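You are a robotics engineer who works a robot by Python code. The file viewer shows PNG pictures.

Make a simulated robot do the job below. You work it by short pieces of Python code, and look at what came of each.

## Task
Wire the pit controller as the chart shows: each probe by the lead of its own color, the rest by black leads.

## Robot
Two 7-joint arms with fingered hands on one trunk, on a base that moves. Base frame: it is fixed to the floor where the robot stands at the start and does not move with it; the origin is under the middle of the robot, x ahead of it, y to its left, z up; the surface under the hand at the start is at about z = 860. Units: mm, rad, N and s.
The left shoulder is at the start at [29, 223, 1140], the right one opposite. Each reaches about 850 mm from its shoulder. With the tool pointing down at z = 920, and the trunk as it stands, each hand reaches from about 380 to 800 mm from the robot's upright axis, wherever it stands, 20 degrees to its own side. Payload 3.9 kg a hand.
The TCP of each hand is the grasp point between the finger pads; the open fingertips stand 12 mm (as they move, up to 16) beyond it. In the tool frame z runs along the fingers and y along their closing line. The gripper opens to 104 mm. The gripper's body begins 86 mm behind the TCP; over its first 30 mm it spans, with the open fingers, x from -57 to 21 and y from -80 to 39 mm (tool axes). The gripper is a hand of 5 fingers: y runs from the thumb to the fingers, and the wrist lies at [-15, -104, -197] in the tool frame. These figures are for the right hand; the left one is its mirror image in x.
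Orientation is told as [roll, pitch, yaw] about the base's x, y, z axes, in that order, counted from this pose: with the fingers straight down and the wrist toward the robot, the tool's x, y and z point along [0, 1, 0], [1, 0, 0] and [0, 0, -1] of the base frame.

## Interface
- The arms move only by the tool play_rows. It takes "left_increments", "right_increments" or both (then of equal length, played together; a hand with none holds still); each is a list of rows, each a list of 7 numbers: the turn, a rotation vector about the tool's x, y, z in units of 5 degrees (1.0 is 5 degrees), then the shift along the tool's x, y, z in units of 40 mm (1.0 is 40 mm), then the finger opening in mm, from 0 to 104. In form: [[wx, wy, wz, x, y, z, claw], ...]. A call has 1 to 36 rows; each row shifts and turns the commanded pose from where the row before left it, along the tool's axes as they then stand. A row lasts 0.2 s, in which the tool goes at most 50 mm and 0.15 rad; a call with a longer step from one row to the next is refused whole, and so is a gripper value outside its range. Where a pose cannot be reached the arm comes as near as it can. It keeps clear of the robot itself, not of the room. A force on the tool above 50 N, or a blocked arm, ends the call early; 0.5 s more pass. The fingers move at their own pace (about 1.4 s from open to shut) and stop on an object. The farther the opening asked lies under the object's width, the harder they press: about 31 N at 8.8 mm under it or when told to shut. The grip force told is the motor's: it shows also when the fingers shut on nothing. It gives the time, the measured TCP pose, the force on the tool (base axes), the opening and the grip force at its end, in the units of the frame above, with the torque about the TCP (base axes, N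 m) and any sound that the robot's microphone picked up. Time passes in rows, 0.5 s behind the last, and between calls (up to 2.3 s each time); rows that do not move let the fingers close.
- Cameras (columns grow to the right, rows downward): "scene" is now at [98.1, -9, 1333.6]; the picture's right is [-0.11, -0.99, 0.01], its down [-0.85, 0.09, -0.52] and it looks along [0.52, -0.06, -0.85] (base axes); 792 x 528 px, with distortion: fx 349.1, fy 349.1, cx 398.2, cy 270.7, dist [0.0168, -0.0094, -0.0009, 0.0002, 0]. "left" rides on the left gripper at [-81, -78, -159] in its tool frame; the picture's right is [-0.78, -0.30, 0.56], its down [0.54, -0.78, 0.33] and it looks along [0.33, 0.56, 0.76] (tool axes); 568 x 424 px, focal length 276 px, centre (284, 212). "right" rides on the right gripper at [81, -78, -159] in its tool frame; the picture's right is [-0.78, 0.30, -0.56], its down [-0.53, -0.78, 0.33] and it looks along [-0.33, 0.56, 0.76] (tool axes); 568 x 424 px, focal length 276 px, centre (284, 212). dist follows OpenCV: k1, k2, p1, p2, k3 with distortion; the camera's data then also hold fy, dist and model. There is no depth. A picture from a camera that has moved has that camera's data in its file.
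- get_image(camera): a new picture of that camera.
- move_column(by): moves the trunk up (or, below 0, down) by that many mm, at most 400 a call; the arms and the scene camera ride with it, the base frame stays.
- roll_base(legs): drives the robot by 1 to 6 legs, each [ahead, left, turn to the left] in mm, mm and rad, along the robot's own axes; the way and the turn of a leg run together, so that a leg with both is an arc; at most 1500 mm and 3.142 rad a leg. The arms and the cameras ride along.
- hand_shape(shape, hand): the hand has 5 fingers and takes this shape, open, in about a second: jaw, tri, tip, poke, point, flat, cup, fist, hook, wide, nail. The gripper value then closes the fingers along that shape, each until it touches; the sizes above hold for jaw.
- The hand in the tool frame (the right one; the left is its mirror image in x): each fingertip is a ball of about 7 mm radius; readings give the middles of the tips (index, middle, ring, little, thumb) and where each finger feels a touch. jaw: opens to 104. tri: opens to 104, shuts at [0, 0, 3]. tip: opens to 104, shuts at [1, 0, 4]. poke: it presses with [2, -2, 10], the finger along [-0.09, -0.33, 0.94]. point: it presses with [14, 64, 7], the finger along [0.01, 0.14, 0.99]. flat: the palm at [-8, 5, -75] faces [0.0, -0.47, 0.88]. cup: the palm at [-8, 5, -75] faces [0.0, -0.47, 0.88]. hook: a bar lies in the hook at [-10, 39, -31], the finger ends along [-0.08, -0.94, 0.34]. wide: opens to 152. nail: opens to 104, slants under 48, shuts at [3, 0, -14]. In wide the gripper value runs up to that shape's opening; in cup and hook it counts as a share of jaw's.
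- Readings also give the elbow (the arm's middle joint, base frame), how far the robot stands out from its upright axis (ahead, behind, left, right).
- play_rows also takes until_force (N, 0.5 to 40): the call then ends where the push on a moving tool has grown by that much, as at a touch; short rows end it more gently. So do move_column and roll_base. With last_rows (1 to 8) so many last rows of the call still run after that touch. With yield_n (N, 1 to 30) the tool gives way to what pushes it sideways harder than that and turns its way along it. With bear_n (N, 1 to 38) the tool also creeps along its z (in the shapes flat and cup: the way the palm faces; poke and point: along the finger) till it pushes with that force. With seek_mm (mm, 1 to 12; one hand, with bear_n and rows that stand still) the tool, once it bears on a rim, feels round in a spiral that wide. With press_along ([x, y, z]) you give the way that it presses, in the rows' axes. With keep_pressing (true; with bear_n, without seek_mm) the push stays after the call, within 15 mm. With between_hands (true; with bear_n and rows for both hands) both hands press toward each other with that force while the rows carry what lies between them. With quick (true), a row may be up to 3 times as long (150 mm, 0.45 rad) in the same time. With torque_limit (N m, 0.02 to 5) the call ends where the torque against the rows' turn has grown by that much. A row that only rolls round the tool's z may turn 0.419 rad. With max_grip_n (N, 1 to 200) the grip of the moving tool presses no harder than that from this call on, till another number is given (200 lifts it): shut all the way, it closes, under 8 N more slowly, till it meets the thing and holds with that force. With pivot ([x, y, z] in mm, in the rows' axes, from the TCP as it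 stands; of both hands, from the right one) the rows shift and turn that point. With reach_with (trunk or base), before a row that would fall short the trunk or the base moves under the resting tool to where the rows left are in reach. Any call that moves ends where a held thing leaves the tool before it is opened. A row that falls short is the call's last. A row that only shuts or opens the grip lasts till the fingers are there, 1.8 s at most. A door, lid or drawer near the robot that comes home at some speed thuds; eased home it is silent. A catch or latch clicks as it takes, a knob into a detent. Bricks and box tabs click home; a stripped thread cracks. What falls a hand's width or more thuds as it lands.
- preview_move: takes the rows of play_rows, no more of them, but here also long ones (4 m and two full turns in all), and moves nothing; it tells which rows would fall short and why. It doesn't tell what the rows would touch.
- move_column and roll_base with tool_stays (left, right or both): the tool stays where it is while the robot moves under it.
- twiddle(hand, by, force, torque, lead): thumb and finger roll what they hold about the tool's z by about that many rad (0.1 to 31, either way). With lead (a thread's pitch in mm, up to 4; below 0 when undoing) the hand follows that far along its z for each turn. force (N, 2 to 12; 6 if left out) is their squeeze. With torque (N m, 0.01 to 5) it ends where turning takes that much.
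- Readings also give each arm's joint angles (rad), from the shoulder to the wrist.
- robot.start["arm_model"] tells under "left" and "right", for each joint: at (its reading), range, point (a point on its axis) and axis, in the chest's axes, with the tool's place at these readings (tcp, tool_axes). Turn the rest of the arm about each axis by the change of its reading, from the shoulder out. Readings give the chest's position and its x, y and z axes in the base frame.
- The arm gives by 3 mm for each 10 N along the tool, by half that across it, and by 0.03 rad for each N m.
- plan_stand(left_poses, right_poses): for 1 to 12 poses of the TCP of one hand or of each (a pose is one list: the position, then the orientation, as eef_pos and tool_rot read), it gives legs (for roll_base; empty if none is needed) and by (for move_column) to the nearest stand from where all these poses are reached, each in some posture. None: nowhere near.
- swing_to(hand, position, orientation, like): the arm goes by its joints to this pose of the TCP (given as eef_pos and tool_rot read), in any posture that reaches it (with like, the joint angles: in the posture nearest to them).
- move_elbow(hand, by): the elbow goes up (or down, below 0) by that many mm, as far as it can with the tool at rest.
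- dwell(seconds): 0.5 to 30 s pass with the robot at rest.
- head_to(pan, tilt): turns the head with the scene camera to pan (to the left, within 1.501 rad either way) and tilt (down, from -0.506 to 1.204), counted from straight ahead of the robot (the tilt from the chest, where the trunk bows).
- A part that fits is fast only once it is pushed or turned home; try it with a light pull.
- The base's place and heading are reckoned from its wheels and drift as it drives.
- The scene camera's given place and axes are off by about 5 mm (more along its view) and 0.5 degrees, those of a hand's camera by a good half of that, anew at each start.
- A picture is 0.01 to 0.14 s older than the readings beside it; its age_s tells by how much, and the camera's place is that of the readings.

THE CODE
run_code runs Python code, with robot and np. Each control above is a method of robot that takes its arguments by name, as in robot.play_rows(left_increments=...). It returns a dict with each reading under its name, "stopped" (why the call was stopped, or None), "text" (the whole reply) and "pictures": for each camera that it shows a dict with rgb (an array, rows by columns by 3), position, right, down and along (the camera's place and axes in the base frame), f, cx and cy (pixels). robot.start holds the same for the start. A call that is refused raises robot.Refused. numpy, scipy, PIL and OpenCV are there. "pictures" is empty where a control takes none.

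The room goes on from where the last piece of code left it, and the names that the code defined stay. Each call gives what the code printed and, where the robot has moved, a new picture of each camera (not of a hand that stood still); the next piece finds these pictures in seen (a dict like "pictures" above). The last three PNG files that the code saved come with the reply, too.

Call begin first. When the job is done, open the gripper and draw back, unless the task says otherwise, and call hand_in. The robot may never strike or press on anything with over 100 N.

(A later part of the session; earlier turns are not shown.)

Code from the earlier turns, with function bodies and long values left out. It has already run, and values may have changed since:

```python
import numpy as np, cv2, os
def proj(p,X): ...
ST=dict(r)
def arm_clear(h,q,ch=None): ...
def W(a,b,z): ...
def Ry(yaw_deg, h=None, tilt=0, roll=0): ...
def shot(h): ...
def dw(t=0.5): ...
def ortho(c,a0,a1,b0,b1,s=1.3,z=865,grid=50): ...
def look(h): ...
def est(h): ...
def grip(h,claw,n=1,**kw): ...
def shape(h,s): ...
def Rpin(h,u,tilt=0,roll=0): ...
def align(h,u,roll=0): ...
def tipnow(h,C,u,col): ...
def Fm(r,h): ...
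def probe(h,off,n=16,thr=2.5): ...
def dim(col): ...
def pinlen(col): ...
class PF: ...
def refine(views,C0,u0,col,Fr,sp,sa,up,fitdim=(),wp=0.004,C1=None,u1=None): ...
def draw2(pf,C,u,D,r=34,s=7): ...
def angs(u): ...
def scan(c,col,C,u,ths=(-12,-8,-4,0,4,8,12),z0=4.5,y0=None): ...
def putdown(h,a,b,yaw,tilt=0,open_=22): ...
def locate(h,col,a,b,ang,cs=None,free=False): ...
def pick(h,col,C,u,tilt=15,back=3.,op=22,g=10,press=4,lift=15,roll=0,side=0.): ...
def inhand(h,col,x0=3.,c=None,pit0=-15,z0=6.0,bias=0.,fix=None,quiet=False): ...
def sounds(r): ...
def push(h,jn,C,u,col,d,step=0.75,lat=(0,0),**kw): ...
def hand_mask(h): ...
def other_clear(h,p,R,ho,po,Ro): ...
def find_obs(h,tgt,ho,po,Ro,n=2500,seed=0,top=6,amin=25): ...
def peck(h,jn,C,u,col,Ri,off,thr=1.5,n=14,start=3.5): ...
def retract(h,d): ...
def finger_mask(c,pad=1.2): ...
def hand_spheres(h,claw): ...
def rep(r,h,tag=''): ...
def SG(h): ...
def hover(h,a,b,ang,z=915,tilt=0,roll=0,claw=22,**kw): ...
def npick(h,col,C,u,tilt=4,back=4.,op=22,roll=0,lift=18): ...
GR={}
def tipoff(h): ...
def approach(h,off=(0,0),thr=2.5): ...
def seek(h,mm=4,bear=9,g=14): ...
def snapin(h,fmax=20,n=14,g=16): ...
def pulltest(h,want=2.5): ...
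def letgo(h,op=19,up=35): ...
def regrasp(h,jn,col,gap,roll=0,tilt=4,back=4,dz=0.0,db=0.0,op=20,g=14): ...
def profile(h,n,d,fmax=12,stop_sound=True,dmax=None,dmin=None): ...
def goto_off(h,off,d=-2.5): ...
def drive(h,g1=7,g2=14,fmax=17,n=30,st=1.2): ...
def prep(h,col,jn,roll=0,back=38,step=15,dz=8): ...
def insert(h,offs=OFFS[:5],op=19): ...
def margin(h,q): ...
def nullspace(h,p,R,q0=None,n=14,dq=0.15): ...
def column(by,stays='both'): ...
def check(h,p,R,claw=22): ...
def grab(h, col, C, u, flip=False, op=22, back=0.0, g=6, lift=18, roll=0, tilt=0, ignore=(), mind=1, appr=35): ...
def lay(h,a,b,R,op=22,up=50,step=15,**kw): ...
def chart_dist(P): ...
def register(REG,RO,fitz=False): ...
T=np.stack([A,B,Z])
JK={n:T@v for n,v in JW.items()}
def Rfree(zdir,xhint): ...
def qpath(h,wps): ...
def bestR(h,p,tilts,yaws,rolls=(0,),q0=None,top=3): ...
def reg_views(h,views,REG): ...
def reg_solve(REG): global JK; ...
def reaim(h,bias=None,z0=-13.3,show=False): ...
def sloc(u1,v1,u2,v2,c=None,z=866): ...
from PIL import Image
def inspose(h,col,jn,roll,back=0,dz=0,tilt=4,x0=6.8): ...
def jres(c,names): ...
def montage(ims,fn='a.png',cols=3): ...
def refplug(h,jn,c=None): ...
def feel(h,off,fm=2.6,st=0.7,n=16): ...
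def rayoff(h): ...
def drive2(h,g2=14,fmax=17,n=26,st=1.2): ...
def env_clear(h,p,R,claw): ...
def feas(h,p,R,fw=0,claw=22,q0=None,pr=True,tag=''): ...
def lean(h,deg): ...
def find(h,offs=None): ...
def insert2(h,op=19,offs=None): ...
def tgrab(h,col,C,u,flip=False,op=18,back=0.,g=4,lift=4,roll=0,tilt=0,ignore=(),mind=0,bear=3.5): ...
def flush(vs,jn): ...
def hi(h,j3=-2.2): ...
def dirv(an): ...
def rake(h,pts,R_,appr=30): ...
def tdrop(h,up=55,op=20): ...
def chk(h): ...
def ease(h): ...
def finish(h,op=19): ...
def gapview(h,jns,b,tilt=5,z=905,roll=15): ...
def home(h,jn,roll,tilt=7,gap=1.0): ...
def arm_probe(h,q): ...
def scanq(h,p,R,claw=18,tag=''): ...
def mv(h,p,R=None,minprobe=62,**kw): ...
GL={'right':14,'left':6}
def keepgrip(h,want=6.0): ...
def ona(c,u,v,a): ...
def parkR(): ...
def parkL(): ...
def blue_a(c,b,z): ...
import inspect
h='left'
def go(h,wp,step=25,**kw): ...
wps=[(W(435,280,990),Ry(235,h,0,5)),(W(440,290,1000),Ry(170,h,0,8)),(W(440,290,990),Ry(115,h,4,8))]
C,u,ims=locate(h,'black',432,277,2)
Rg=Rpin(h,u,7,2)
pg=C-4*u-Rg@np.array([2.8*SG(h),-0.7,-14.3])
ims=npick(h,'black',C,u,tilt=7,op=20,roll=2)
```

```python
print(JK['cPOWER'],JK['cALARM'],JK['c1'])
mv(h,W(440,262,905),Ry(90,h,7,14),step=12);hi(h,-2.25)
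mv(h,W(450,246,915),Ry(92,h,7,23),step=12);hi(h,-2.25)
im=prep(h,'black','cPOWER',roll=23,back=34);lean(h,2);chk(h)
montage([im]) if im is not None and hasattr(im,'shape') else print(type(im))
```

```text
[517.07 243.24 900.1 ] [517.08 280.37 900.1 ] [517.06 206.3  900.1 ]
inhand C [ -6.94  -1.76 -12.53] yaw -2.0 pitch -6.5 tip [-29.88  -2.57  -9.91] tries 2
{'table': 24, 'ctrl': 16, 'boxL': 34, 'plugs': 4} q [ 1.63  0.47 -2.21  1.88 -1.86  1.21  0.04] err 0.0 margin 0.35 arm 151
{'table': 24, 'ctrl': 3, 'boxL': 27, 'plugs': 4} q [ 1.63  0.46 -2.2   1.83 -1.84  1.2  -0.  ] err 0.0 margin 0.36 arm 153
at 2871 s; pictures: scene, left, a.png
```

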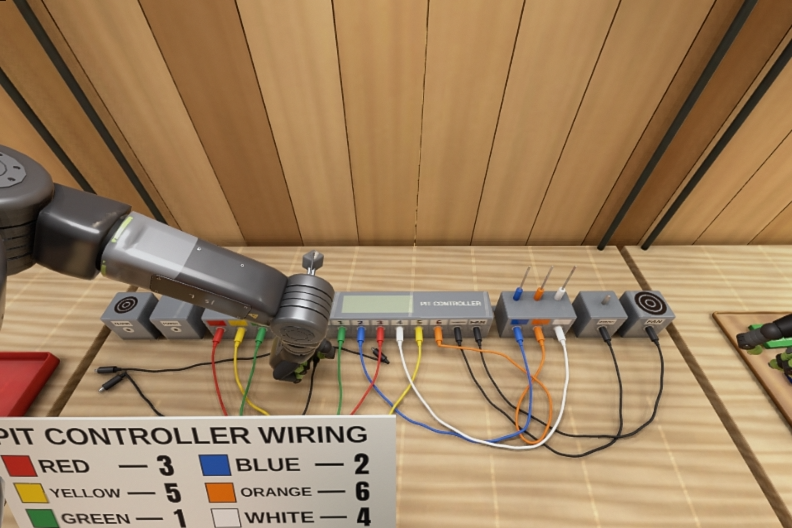

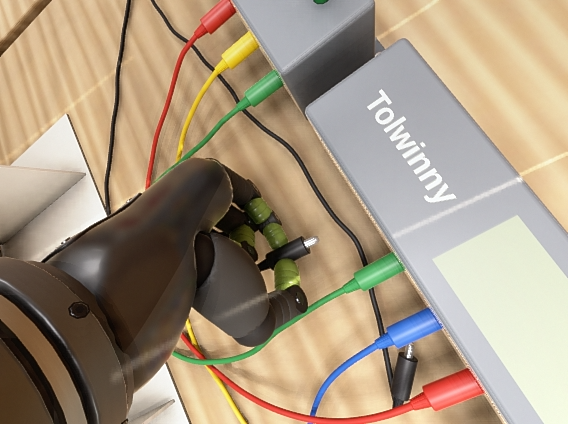

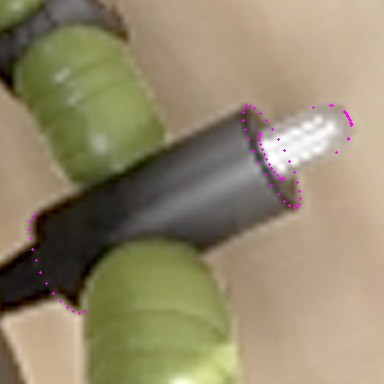

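```python
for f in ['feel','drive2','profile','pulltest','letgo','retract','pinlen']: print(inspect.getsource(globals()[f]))
ok=find(h,offs=[(0.5,0),(2.3,0),(-1.3,0),(0.5,1.6),(0.5,-1.6)]);print(ok)
```

```text
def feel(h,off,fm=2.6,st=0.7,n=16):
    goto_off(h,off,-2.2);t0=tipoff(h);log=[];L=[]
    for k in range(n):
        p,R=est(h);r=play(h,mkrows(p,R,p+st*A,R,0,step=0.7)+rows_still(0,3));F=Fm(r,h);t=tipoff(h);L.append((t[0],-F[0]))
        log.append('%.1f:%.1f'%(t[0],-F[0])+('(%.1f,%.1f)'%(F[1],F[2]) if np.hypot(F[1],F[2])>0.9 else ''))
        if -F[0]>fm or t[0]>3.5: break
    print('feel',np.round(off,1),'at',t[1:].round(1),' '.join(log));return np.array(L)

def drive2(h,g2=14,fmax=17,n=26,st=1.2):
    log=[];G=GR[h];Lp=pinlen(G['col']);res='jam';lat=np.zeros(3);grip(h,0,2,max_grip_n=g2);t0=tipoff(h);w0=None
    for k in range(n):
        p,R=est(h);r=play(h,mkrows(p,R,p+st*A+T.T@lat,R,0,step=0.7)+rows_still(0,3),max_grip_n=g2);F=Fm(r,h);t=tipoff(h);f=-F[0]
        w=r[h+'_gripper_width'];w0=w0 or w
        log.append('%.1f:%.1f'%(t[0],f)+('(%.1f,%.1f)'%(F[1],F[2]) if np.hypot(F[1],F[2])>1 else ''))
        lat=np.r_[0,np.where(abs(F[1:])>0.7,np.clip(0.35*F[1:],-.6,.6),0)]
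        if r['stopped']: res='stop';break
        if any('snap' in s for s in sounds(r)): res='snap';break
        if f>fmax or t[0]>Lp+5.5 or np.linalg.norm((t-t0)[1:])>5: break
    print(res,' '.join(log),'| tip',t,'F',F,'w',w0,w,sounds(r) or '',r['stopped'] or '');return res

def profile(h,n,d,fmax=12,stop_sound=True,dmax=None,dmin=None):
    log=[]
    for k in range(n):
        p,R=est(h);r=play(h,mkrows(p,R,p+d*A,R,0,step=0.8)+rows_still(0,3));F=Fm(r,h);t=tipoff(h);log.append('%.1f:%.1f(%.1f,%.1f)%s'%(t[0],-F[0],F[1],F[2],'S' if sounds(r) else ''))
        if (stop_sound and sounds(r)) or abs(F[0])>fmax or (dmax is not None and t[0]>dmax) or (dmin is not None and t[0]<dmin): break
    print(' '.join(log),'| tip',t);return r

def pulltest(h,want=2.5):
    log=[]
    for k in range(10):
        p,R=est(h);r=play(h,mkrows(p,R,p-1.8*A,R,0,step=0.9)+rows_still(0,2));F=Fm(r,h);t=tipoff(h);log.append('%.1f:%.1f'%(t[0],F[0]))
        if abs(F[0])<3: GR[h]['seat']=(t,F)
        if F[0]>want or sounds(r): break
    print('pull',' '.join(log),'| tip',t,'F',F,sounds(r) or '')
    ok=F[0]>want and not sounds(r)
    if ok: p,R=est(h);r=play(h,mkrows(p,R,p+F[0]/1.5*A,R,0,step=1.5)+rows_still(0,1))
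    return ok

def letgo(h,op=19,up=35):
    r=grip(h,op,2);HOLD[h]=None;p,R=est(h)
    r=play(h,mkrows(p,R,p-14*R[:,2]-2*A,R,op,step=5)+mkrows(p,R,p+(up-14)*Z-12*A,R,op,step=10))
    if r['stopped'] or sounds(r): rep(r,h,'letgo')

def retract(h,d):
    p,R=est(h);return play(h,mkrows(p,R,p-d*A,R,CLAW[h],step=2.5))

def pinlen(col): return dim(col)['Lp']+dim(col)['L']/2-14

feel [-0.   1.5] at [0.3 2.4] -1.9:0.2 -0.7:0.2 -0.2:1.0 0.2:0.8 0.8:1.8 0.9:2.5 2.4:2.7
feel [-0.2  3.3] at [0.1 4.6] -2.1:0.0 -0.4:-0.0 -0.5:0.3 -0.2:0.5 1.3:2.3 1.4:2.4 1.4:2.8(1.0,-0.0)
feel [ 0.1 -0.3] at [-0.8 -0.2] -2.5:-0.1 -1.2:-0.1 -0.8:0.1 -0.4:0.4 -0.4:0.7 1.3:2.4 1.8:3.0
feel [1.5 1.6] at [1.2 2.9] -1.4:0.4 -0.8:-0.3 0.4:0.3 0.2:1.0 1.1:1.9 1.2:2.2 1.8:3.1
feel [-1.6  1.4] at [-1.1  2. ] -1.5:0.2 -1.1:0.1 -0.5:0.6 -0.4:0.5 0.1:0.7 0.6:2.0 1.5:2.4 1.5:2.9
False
at 2918 s; pictures: scene, left
```

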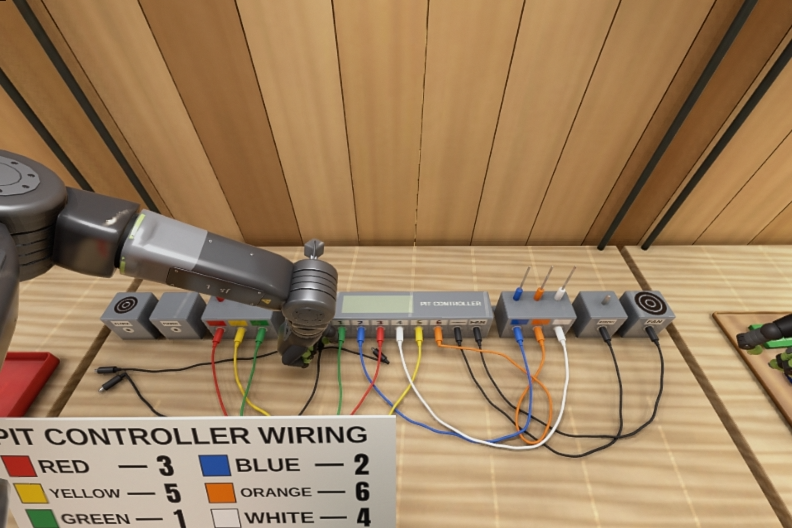

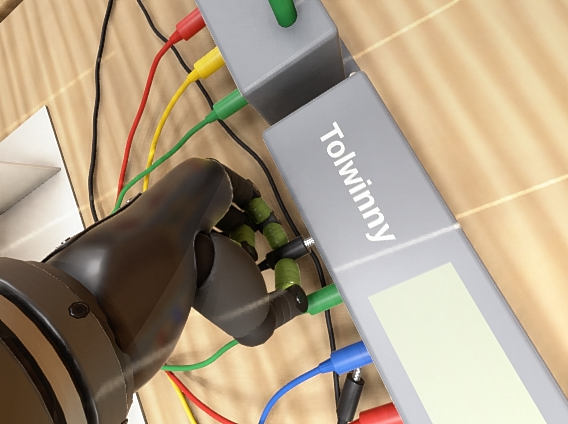

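```python
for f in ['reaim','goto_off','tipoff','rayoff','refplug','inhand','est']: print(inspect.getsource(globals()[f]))
print(dim('black'),dim('green'))
g=GR[h];print(g['C'],g['u'],tipoff(h))
o=inhand(h,'black',pit0=-7,x0=6.9,z0=-12.5)
c=look(h)
print(ST['left_touch'],ST['left_gripper_width'])
im=Image.fromarray(c['rgb']).crop((240,190,380,330)).resize((840,840),Image.LANCZOS)
d=np.asarray(im).copy()
for jn in ('cPOWER','c1'):
    uv=proj(c,W(*JK[jn]));uv=np.ravel(uv);cv2.circle(d,(int((uv[0]+0.5-240)*6),int((uv[1]+0.5-190)*6)),4,(255,0,255),-1)
montage([d,o[2]],cols=2)
```

```text
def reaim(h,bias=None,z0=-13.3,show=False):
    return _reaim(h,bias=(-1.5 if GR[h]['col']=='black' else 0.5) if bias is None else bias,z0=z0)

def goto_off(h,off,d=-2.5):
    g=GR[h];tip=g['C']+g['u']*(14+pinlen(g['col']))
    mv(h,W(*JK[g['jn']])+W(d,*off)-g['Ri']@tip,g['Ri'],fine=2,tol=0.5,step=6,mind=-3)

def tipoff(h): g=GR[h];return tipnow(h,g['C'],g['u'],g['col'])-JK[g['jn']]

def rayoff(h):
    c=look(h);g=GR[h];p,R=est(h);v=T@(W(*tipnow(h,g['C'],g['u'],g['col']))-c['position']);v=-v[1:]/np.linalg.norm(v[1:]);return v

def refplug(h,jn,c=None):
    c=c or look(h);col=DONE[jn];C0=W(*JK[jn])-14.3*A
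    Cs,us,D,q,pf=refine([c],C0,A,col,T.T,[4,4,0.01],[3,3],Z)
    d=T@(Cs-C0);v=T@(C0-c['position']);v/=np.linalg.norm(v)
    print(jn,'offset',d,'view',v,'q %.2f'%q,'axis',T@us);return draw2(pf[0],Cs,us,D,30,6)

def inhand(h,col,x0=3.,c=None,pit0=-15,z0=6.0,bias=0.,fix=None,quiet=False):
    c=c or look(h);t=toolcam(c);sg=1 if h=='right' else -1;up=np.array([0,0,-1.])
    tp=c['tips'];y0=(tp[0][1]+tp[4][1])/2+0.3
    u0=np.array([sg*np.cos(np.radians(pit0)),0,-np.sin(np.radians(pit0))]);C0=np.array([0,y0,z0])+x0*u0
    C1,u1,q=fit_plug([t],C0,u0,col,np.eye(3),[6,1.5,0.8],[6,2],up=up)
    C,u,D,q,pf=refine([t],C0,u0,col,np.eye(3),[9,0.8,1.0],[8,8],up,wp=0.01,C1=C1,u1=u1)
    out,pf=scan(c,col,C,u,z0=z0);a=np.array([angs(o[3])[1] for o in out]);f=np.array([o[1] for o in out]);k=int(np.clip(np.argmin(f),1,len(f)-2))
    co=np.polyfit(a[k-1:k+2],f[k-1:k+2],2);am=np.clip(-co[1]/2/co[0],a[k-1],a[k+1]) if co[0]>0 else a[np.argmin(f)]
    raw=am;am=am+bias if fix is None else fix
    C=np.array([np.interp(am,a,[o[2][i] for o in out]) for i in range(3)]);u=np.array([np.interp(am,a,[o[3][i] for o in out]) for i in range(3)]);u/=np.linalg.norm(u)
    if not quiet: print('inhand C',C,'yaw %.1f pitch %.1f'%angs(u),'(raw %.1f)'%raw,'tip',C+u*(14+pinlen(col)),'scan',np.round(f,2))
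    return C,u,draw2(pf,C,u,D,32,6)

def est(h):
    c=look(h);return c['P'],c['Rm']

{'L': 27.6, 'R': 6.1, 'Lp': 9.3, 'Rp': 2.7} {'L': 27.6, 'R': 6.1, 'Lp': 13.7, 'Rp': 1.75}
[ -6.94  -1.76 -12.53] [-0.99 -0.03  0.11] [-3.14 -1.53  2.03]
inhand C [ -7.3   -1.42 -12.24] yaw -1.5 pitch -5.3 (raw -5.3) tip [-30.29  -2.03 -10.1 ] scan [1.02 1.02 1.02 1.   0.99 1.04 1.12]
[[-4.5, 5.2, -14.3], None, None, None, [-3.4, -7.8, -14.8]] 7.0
at 2918 s; pictures: a.png
```

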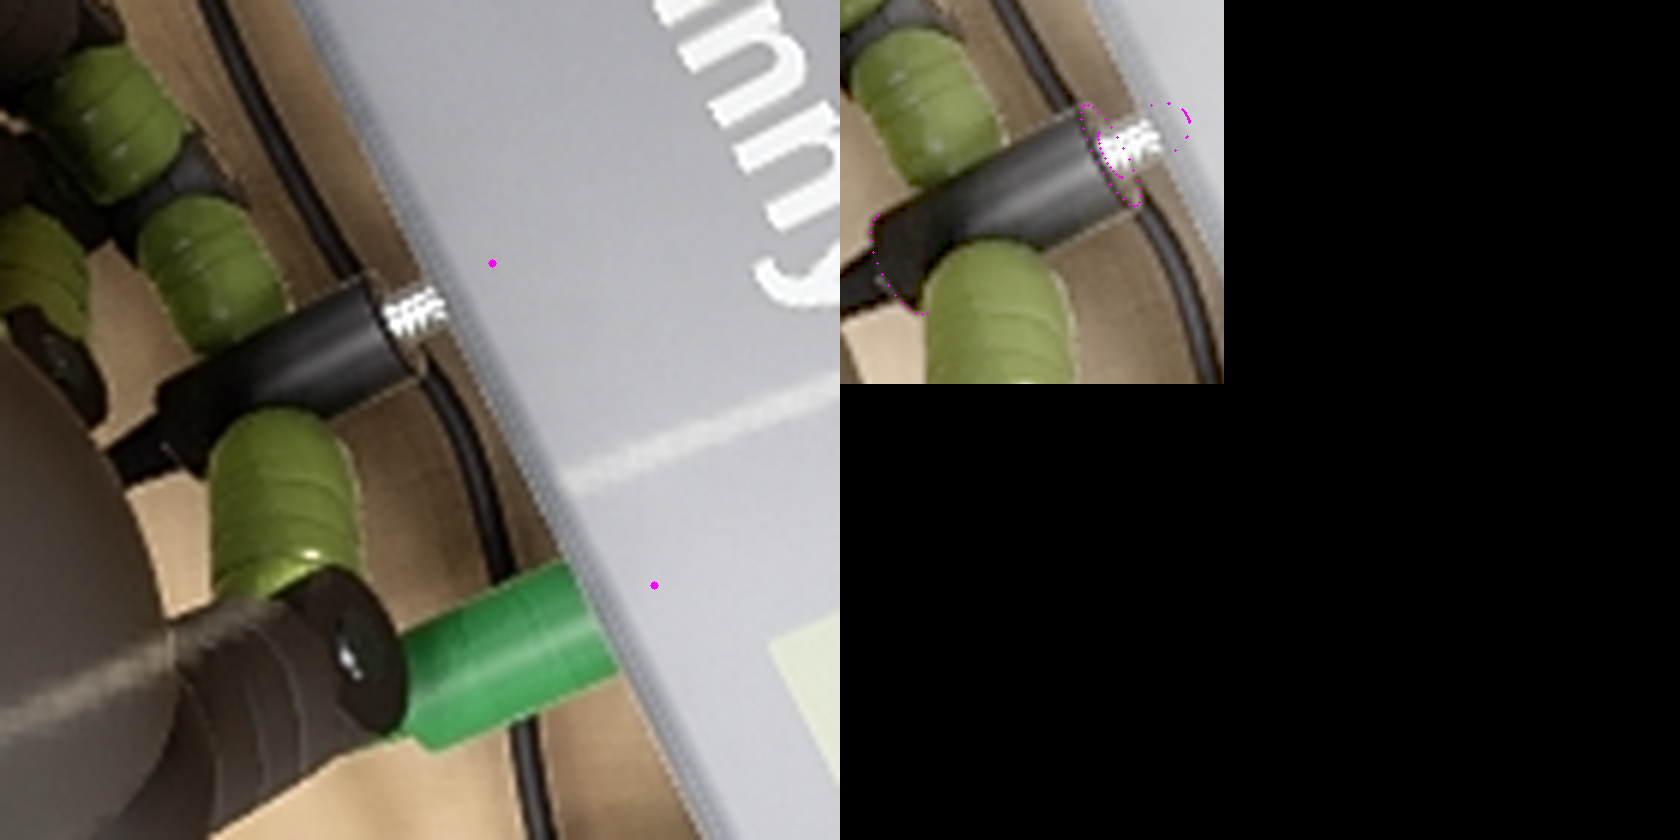

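```python
grip(h,0,2,max_grip_n=10)
L=feel(h,np.array([0,1.2]),fm=5.0,n=20)
print(ST['left_touch'],ST['left_gripper_width'],Fm(dw(0.6),h) if False else '')
o=inhand(h,'black',pit0=-7,x0=6.9,z0=-12.5)
c=look(h)
montage([np.asarray(Image.fromarray(c['rgb']).crop((240,190,380,330)).resize((840,840),Image.LANCZOS))])
```

```text
feel [0.  1.2] at [0.7 1.2] -1.3:-0.0 -0.8:0.3 -0.7:0.5 0.6:1.7 0.7:2.7 0.7:3.1 2.4:3.5 3.0:4.6 3.8:4.5
[[-4.4, 4.4, -13.3], None, None, None, [-3.5, -8.8, -15.2]] 6.0 
inhand C [ -6.75  -1.36 -11.72] yaw -2.4 pitch -10.5 (raw -10.5) tip [-29.44  -2.34  -7.53] scan [0.94 0.94 0.91 0.9  0.93 0.99 1.09]
at 2929 s; pictures: scene, left, a.png
```

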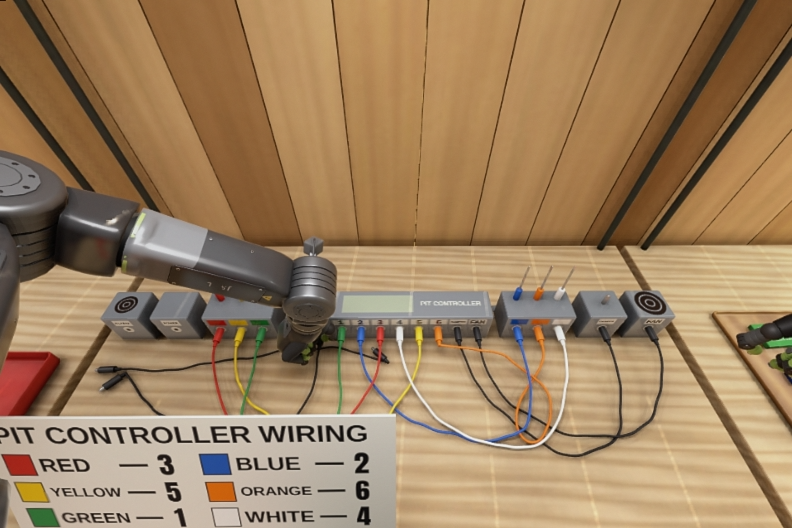

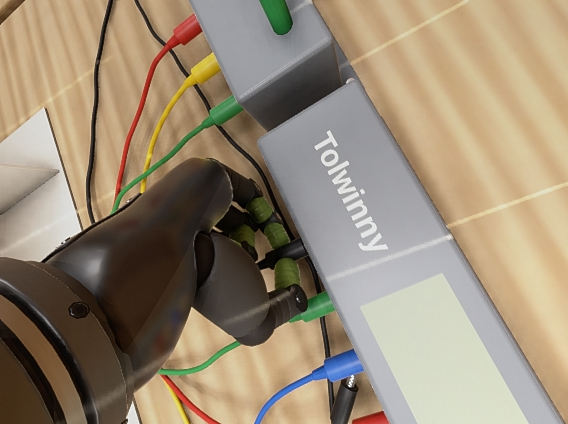

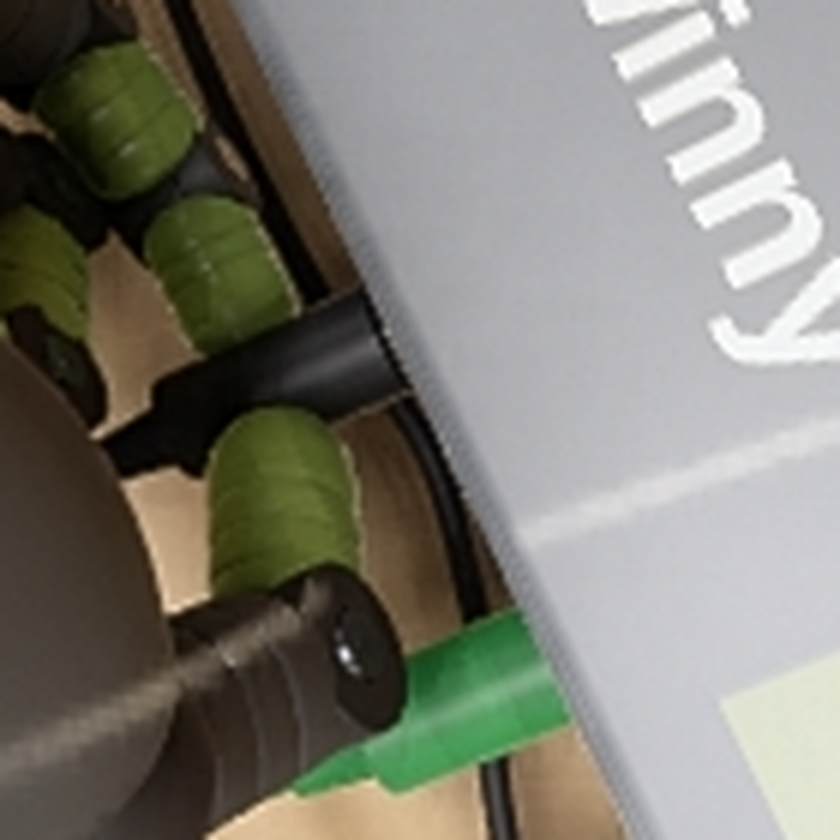

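```python
ok=finish(h);print(ok)
if ok:
    c,ims=gapview(h,['cPOWER','c1'],228,z=905,roll=15);montage(ims)
```

```text
snap 4.1:5.0 4.7:5.9 5.5:8.1 5.8:8.7 5.5:9.6 5.7:11.6 5.7:11.4(-0.3,1.4) 9.0:10.8 | tip [8.95 1.48 1.09] F [-10.77  -0.45   0.66] w 6.5 6.5 ['heard: snap'] 
9.4:9.7(-1.2,0.8) 10.7:11.8(-2.0,0.5) 10.9:12.2(-1.2,1.3) 11.2:14.1(-2.4,0.7) | tip [11.24  1.15  1.15]
pull 10.9:-13.2 10.7:-9.8 9.6:-7.7 9.4:-4.4 9.3:-2.1 9.1:0.2 8.6:2.5 | tip [8.59 0.69 0.96] F [ 2.5 -1.8  0.6] 
SEATED cPOWER (array([8.59, 0.69, 0.96]), array([ 2.5, -1.8,  0.6]))
True
at 2955 s; pictures: scene, left, a.png
```

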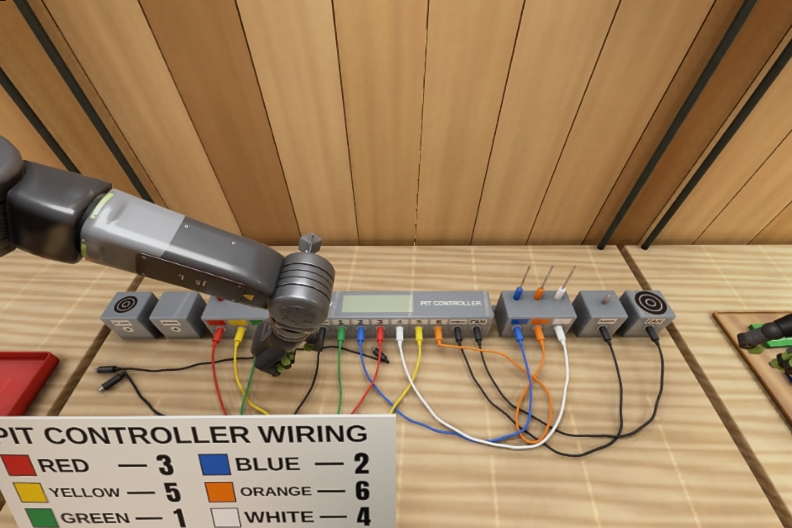

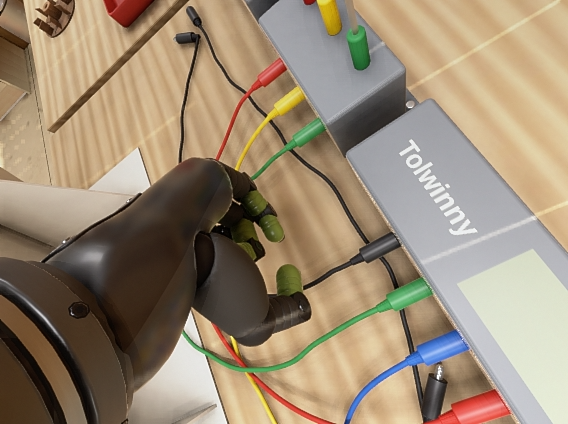

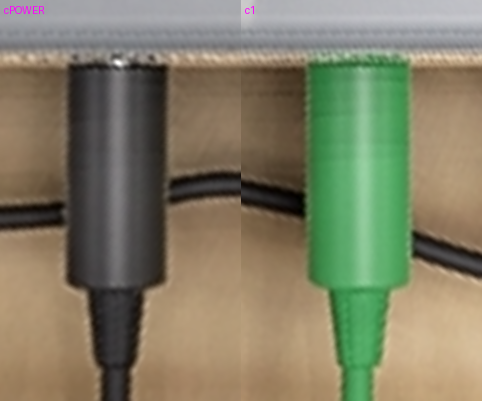

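```python
a4,b4,an4=sloc(121,378,104,388);a1,b1,an1=sloc(116,369,98,371)
wps=[(W(440,330,1010),Ry(115,h,4,12)),(W(440,480,1010),Ry(160,h,4,10)),(W(440,600,980),Ry(195,h,4,4))]
qpath(h,wps)
for wp in wps: go(h,wp,step=30);hi(h,-2.2)
c=look(h)
montage([ortho(c,330,540,500,740,3,866,grid=20)])
```

```text
[437.79 609.85 866.  ] 131.48947492006877
[455.6 628.  866. ] 96.40539254347944
[ 440.  330. 1010.] [ 1.9   0.69 -2.13  2.09 -1.5   1.59  0.2 ] e 0.0 margin 0.40 arm 130 wrist [ 439.  262. 1223.] elbow [ 351.  525. 1346.] {}
[ 440.  480. 1010.] [ 1.95  1.04 -2.23  1.85 -1.36  1.67  0.39] e 0.0 margin 0.34 arm 169 wrist [ 494.  429. 1221.] elbow [ 271.  604. 1326.] {}
[440. 600. 980.] [ 1.83  1.11 -2.27  1.34 -1.17  1.71  0.4 ] e 0.0 margin 0.30 arm 170 wrist [ 535.  595. 1183.] elbow [ 257.  616. 1301.] {}
[ 441.  329. 1011.] w 19.1 g 0.0 F [-1.1, 0.3, -0.1] [[-3.5, 4.0, -13.9], [-4.7, -7.8, -14.6]] [ 1.89  0.69 -2.13  2.08 -1.5   1.59  0.2 ]
[ 440.  480. 1010.] w 19.1 g 0.1 F [0.4, -0.1, 0.4] [[-3.5, 4.0, -13.9], [-4.7, -7.8, -14.6]] [ 1.94  1.05 -2.22  1.85 -1.37  1.67  0.39]
[440. 601. 980.] w 19.1 g 0.1 F [-0.3, 0.4, 0.1] [[-3.5, 4.0, -13.9], [-4.7, -7.8, -14.6]] [ 1.8   1.12 -2.22  1.34 -1.19  1.73  0.41]
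at 2960 s; pictures: scene, left, a.png
```

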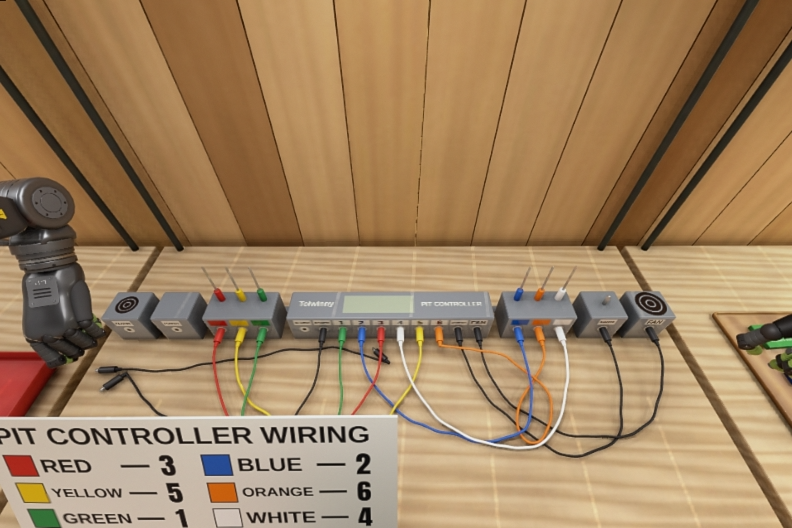

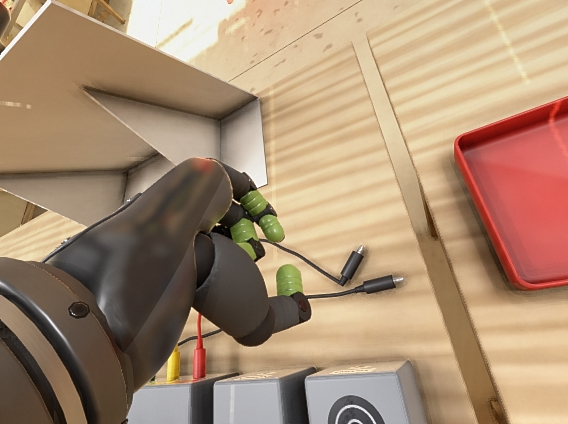

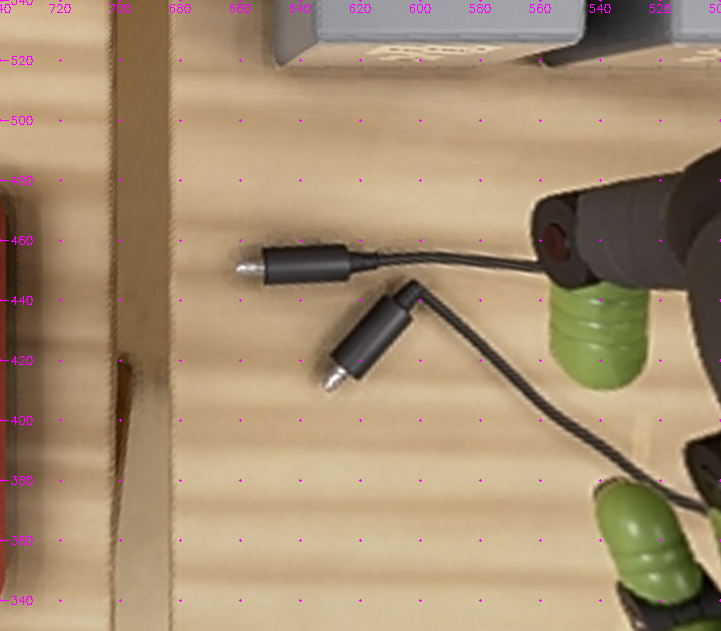

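```python
C4,u4,ims=locate(h,'black',428,616,139)
C1,u1,ims1=locate(h,'black',452,638,92)
shape(h,'tip');grip(h,17,2)
Rg=Rpin(h,u4,0,-3);pg=C4-Rg@np.array([0.7*SG(h),-0.4,3.5])
print({k:round(v) for k,v in env_clear(h,pg,Rg,17).items() if v<60});feas(h,pg,Rg,claw=17)
for ang in (90,60,30):
    Rg2=Rpin(h,dirv(ang),7,2);pg2=W(400,590,866)-Rg2@np.array([2.8*SG(h),-0.7,-14.3]);feas(h,pg2,Rg2,claw=20,tag='pick %d'%ang)
for rl in (0,10,20,25):
    p_,R_=inspose(h,'black','POWER',rl,back=-10,tilt=7);print({k:round(v) for k,v in env_clear(h,p_,R_,12).items() if v<30});feas(h,p_,R_,claw=12,tag='POWER %d'%rl)
for rl in (0,10,20,25):
    p_,R_=inspose(h,'black','ALARM',rl,back=-10,tilt=7);print({k:round(v) for k,v in env_clear(h,p_,R_,12).items() if v<30});feas(h,p_,R_,claw=12,tag='ALARM %d'%rl)
```

```text
plug [428.22 616.31 866.  ] ang 138.0 pitch 0.0 q 0.40
 refined [427.85 616.45 866.  ] ang 138.1 pitch 0.0 q 0.62
plug [452.08 638.04 866.  ] ang 92.4 pitch 0.0 q 0.45
 refined [452.08 638.41 866.  ] ang 92.8 pitch 0.0 q 0.41
{'table': -2, 'boxL': 31}
 margin 0.27 arm 121 [ 1.44  1.   -2.3   0.85 -0.66  1.55  0.41] {}
pick 90 margin 0.27 arm 110 [ 1.53  1.03 -2.3   1.4  -1.34  1.43  0.33] {}
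pick 60 margin 0.27 arm 92 [ 1.54  1.07 -2.3   1.62 -1.7   1.44  0.13] {}
pick 30 margin 0.07 arm 71 [ 1.67  1.11 -2.5   1.83 -2.03  1.34 -0.07] {}
{'table': 14, 'boxL': 0, 'prL': 7}
POWER 0 margin 0.27 arm 110 [ 1.62  0.97 -2.3   1.81 -2.2   1.4  -0.43] {'boxL': 0, 'prL': 7}
{'table': 12, 'boxL': -1, 'prL': 25}
POWER 10 margin 0.27 arm 105 [ 1.67  1.07 -2.3   1.81 -2.13  1.23 -0.55] {'boxL': -1}
{'table': 10, 'boxL': -2}
POWER 20 margin 0.27 arm 103 [ 1.7   1.15 -2.3   1.78 -2.01  1.08 -0.72] {'boxL': -2}
{'table': 8, 'boxL': -3}
POWER 25 margin 0.27 arm 103 [ 1.7   1.19 -2.3   1.75 -1.92  1.   -0.82] {'boxL': -3}
{'table': 14, 'boxL': 1}
ALARM 0 margin 0.27 arm 97 [ 1.63  1.14 -2.3   1.69 -2.26  1.27 -0.65] {'boxL': 1}
{'table': 12, 'boxL': 1}
ALARM 10 margin 0.27 arm 105 [ 1.68  1.22 -2.3   1.66 -2.12  1.11 -0.81] {'boxL': 1}
{'table': 10, 'boxL': 0}
ALARM 20 margin 0.27 arm 115 [ 1.7   1.27 -2.3   1.6  -1.93  0.98 -1.02] {'boxL': 0}
{'table': 8, 'boxL': 0}
ALARM 25 margin 0.27 arm 122 [ 1.71  1.28 -2.3   1.55 -1.8   0.93 -1.14] {'boxL': 0}
at 2963 s; pictures: scene
```

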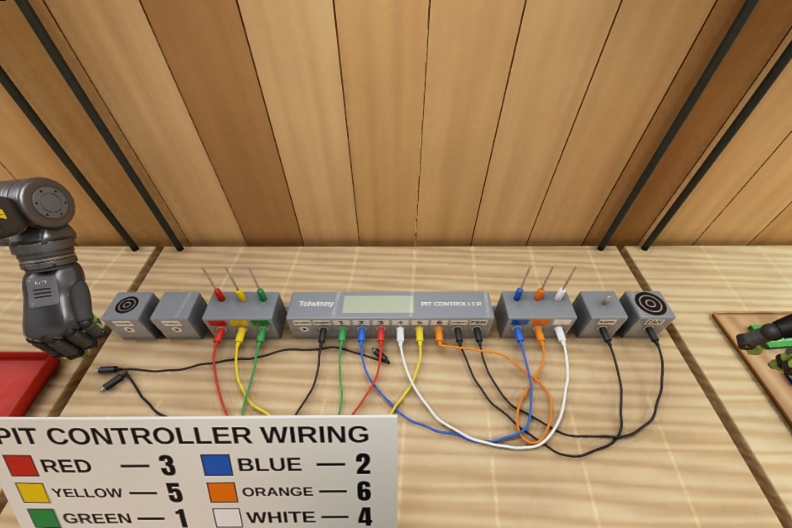

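```python
r=tgrab(h,'black',C4,u4,tilt=0,roll=3,op=17)
p,R=est(h);t0=T@p
r=mv(h,W(410,606,t0[2]+0.5),Ry(200,h,0,3),step=8,astep=0.08,ignore=('table',),mind=1);rep(r,h,'slide')
r=mv(h,W(398,592,t0[2]+0.5),Ry(165,h,0,3),step=8,astep=0.08,ignore=('table',),mind=1);rep(r,h,'slide')
tdrop(h,up=60,op=20)
```

```text
touch z 873.5 w 17.6 g 0.1 F [-0.99  0.71  0.3 ] touch [] stopped in row 8 (left hand): the force on the tool changed  
shut z 874.7 w 3.1 g 4.1 F [-0.52 -0.28  3.9 ] touch [[-1.0, 6.8, 6.7], [0.4, -7.0, 5.5]]  
lift z 875.5 w 2.9 g 3.8 F [ 0.69  0.14 -0.4 ] touch [[-1.1, 4.9, 6.0], [-0.1, -7.2, 4.3]]  
slide z 876.7 w 2.9 g 4.1 F [ 0.69  0.46 -0.4 ] touch [[-0.5, 4.0, 5.7], [0.1, -6.2, 6.4]]  
slide z 876.1 w 2.9 g 4.0 F [-0.3   0.85 -1.4 ] touch [[-0.8, 4.0, 5.6], [-1.6, -5.4, 4.2]]
at 2980 s; pictures: scene, left
```

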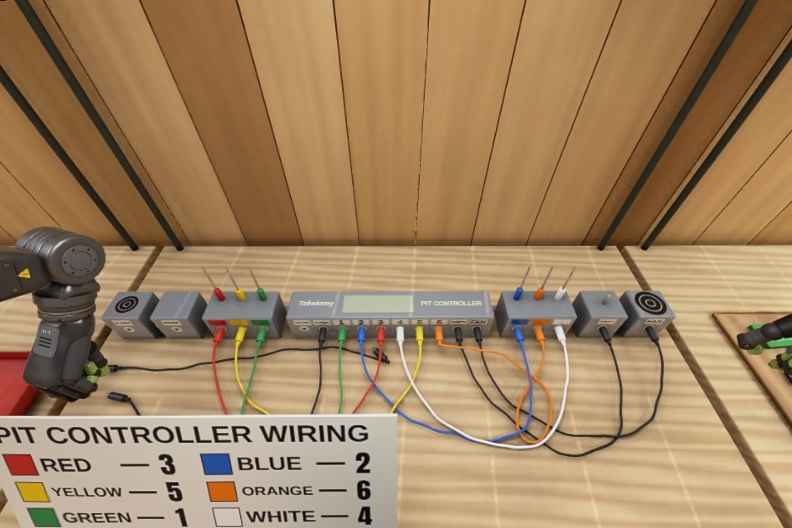

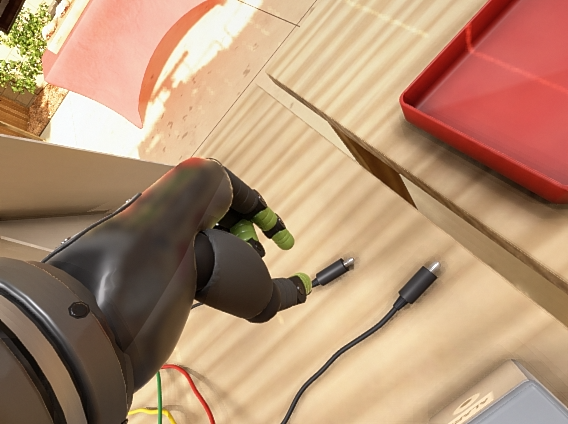

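```python
shape(h,'nail');grip(h,20,2)
hover(h,398,592,75,z=920,tilt=5,roll=2);hi(h,-2.25)
C,u,im0=locate(h,'black',398,592,75)
Rg=Rpin(h,u,7,2);pg=C-4*u-Rg@np.array([2.8*SG(h),-0.7,-14.3])
print({k:round(v) for k,v in env_clear(h,pg,Rg,20).items() if v<60});feas(h,pg,Rg,claw=20)
montage(im0+[ortho(look(h),330,540,500,740,2,866,grid=20)])
```

```text
plug [399.49 592.75 866.  ] ang 78.0 pitch 0.0 q 0.40
 refined [399.58 592.94 866.  ] ang 78.5 pitch 0.0 q 0.44
{'foot': 58, 'table': -1, 'boxL': 51, 'prL': 52}
 margin 0.27 arm 104 [ 1.53  1.04 -2.3   1.48 -1.47  1.43  0.26] {}
at 2986 s; pictures: scene, left, a.png
```

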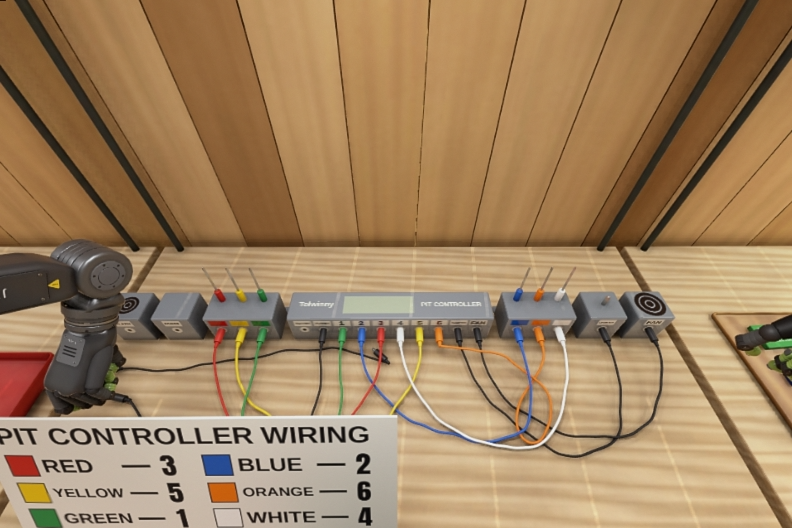

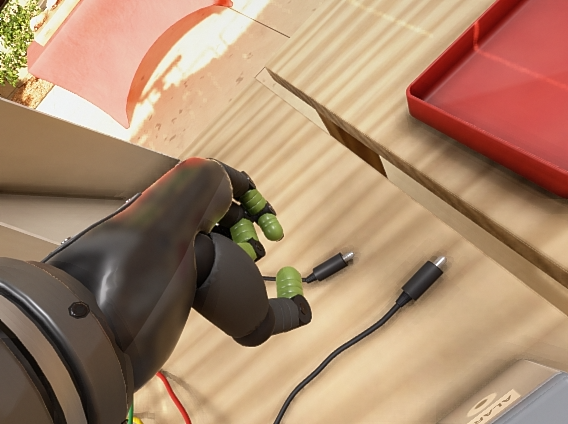

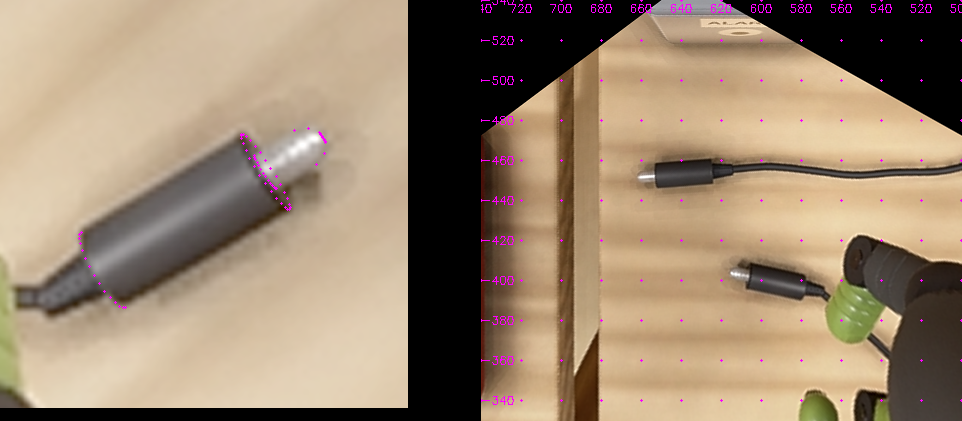

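```python
ims=npick(h,'black',C,u,tilt=7,op=20,roll=2);GL['left']=6;keepgrip(h)
wps=[(W(420,575,915),Ry(145,h,7,10)),(W(440,548,925),Ry(118,h,7,18)),(W(450,527,915),Ry(92,h,7,20))]
qpath(h,wps)
montage(ims)
```

```text
touch z 854.3 w 20.3 g 0.0 F [0.28 0.1  0.6 ] touch [[-2.2, 17.0, -6.0]] stopped in row 8 (left hand): the force on the tool changed  
shut z 851.7 w 7.9 g 5.8 F [0.02 0.46 1.64] touch [[-3.7, 7.7, -12.5], [-3.1, -7.3, -14.4]]  
lift z 869.2 w 7.6 g 5.9 F [-0.4   0.13  0.16] touch [[-2.3, 5.7, -13.5], [-3.4, -7.2, -15.8]]  
axis z in tool at pick -11.7
inhand C [ -8.15  -1.15 -11.95] yaw -3.5 pitch -10.1 (raw -10.1) tip [-30.85  -2.56  -7.9 ] scan [0.56 0.54 0.52 0.51 0.53 0.57 0.63]
flat raw pitch -6.7 (true -7.0)
[420. 575. 915.] [ 1.65  1.24 -2.15  1.81 -1.79  1.55  0.05] e 0.0 margin 0.41 arm 100 wrist [ 453.  502. 1124.] elbow [ 224.  636. 1271.] {'table': 17}
[440. 548. 925.] [ 1.7   1.34 -2.16  1.96 -1.97  1.4  -0.32] e 0.0 margin 0.41 arm 90 wrist [ 421.  495. 1141.] elbow [ 194.  647. 1273.] {}
[450. 527. 915.] [ 1.69  1.36 -2.19  1.99 -2.08  1.23 -0.71] e 0.0 margin 0.38 arm 79 wrist [ 409.  495. 1133.] elbow [ 188.  649. 1271.] {}
at 2994 s; pictures: scene, left, a.png
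```

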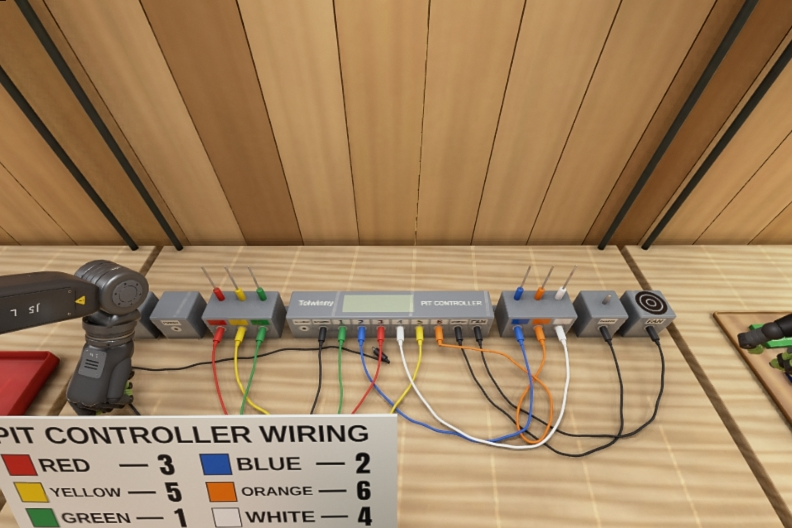

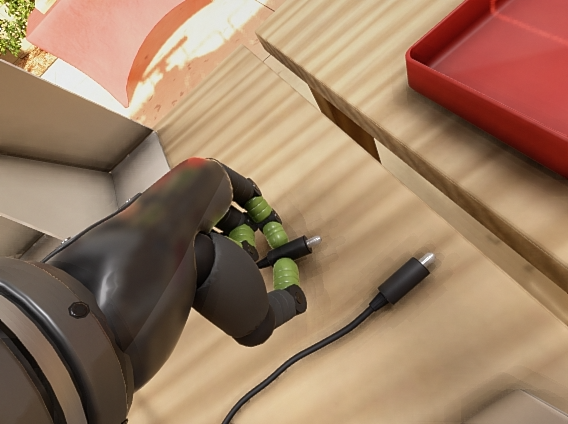

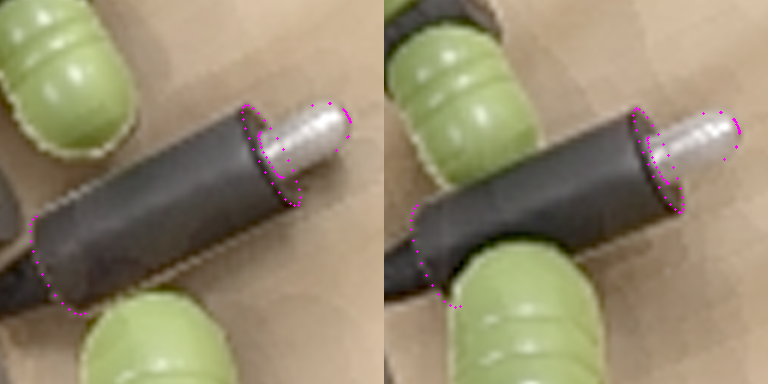

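```python
wps=[(W(425,578,920),Ry(148,h,7,10)),(W(450,550,930),Ry(120,h,7,18)),(W(458,528,918),Ry(92,h,7,20))]
for wp in wps:
    go(h,wp,step=14);hi(h,-2.35);print(' arm',arm_clear(h,ST['left_joint angles']))
im=prep(h,'black','POWER',roll=20,back=28);lean(h,2);chk(h)
montage([im])
```

```text
[425. 578. 921.] w 7.6 g 5.8 F [-0.5, 0.4, 0.5] [[-3.1, 5.1, -14.3], [-3.5, -6.7, -14.7]] [ 1.65  1.24 -2.13  1.78 -1.76  1.57  0.07]
 arm 117.58831800343543
[450. 550. 930.] w 7.6 g 6.0 F [0.3, -0.4, 0.9] [[-2.4, 4.9, -14.8], [-2.7, -6.8, -15.2]] [ 1.73  1.31 -2.16  1.93 -1.93  1.41 -0.32]
 arm 100.26740772641371
[458. 528. 917.] w 7.9 g 6.0 F [-0.9, -0.5, -0.3] [[-3.1, 5.1, -14.4], [-2.8, -6.8, -15.0]] [ 1.76  1.33 -2.25  1.96 -2.05  1.23 -0.72]
 arm 89.15200094712932
inhand C [ -8.34  -1.3  -12.  ] yaw -2.1 pitch -7.9 tip [-31.21  -2.14  -8.81] tries 2
{'table': 26, 'boxL': 19} q [ 1.74  1.19 -2.33  1.86 -2.04  1.11 -0.59] err 0.0 margin 0.24 arm 91
{'table': 26, 'boxL': 6} q [ 1.73  1.16 -2.32  1.82 -2.01  1.1  -0.61] err 0.0 margin 0.25 arm 99
at 3008 s; pictures: scene, left, a.png
```

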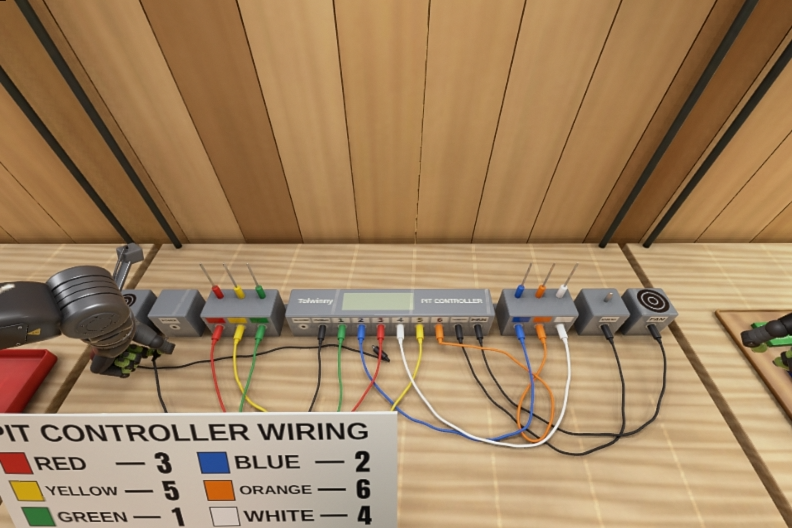

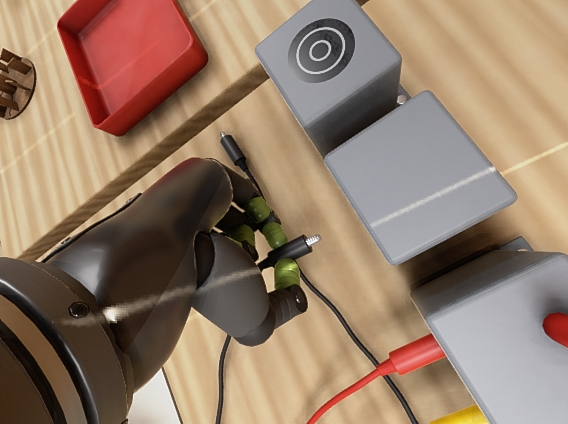

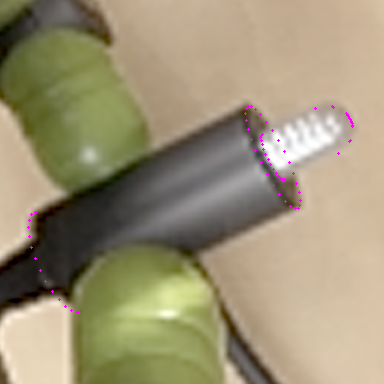

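```python
print(ST['chest position'],arm_clear(h,ST['left_joint angles']))
goto_off(h,np.array([0,1.2]),-6)
grip(h,0,2,max_grip_n=8)
L=feel(h,np.array([0,1.2]),fm=4.6,n=20)
print(ST['left_touch'],ST['left_gripper_width'],arm_clear(h,ST['left_joint angles']))
o=inhand(h,'black',pit0=-7,x0=8.3,z0=-12.0)
c=look(h)
montage([np.asarray(Image.fromarray(c['rgb']).crop((240,190,380,330)).resize((700,700),Image.LANCZOS))])
```

```text
[90.0, 86.2, 1265.1] 81.27393013344626
feel [0.  1.2] at [1.  1.2] -1.9:-0.1 -0.9:-0.3 -0.1:0.3 0.6:0.5 0.9:1.2 0.9:1.8 1.9:2.6 2.3:3.4 3.1:3.7 3.5:4.2 3.5:4.5 3.8:5.1
[[-2.9, 4.8, -13.1], None, None, None, [-2.9, -7.1, -14.8]] 7.0 91.47259277076107
inhand C [ -7.27  -1.11 -11.47] yaw -5.3 pitch -8.0 (raw -8.0) tip [-30.05  -3.25  -8.25] scan [0.82 0.82 0.82 0.8  0.82 0.89 0.95]
at 3026 s; pictures: scene, left, a.png
```

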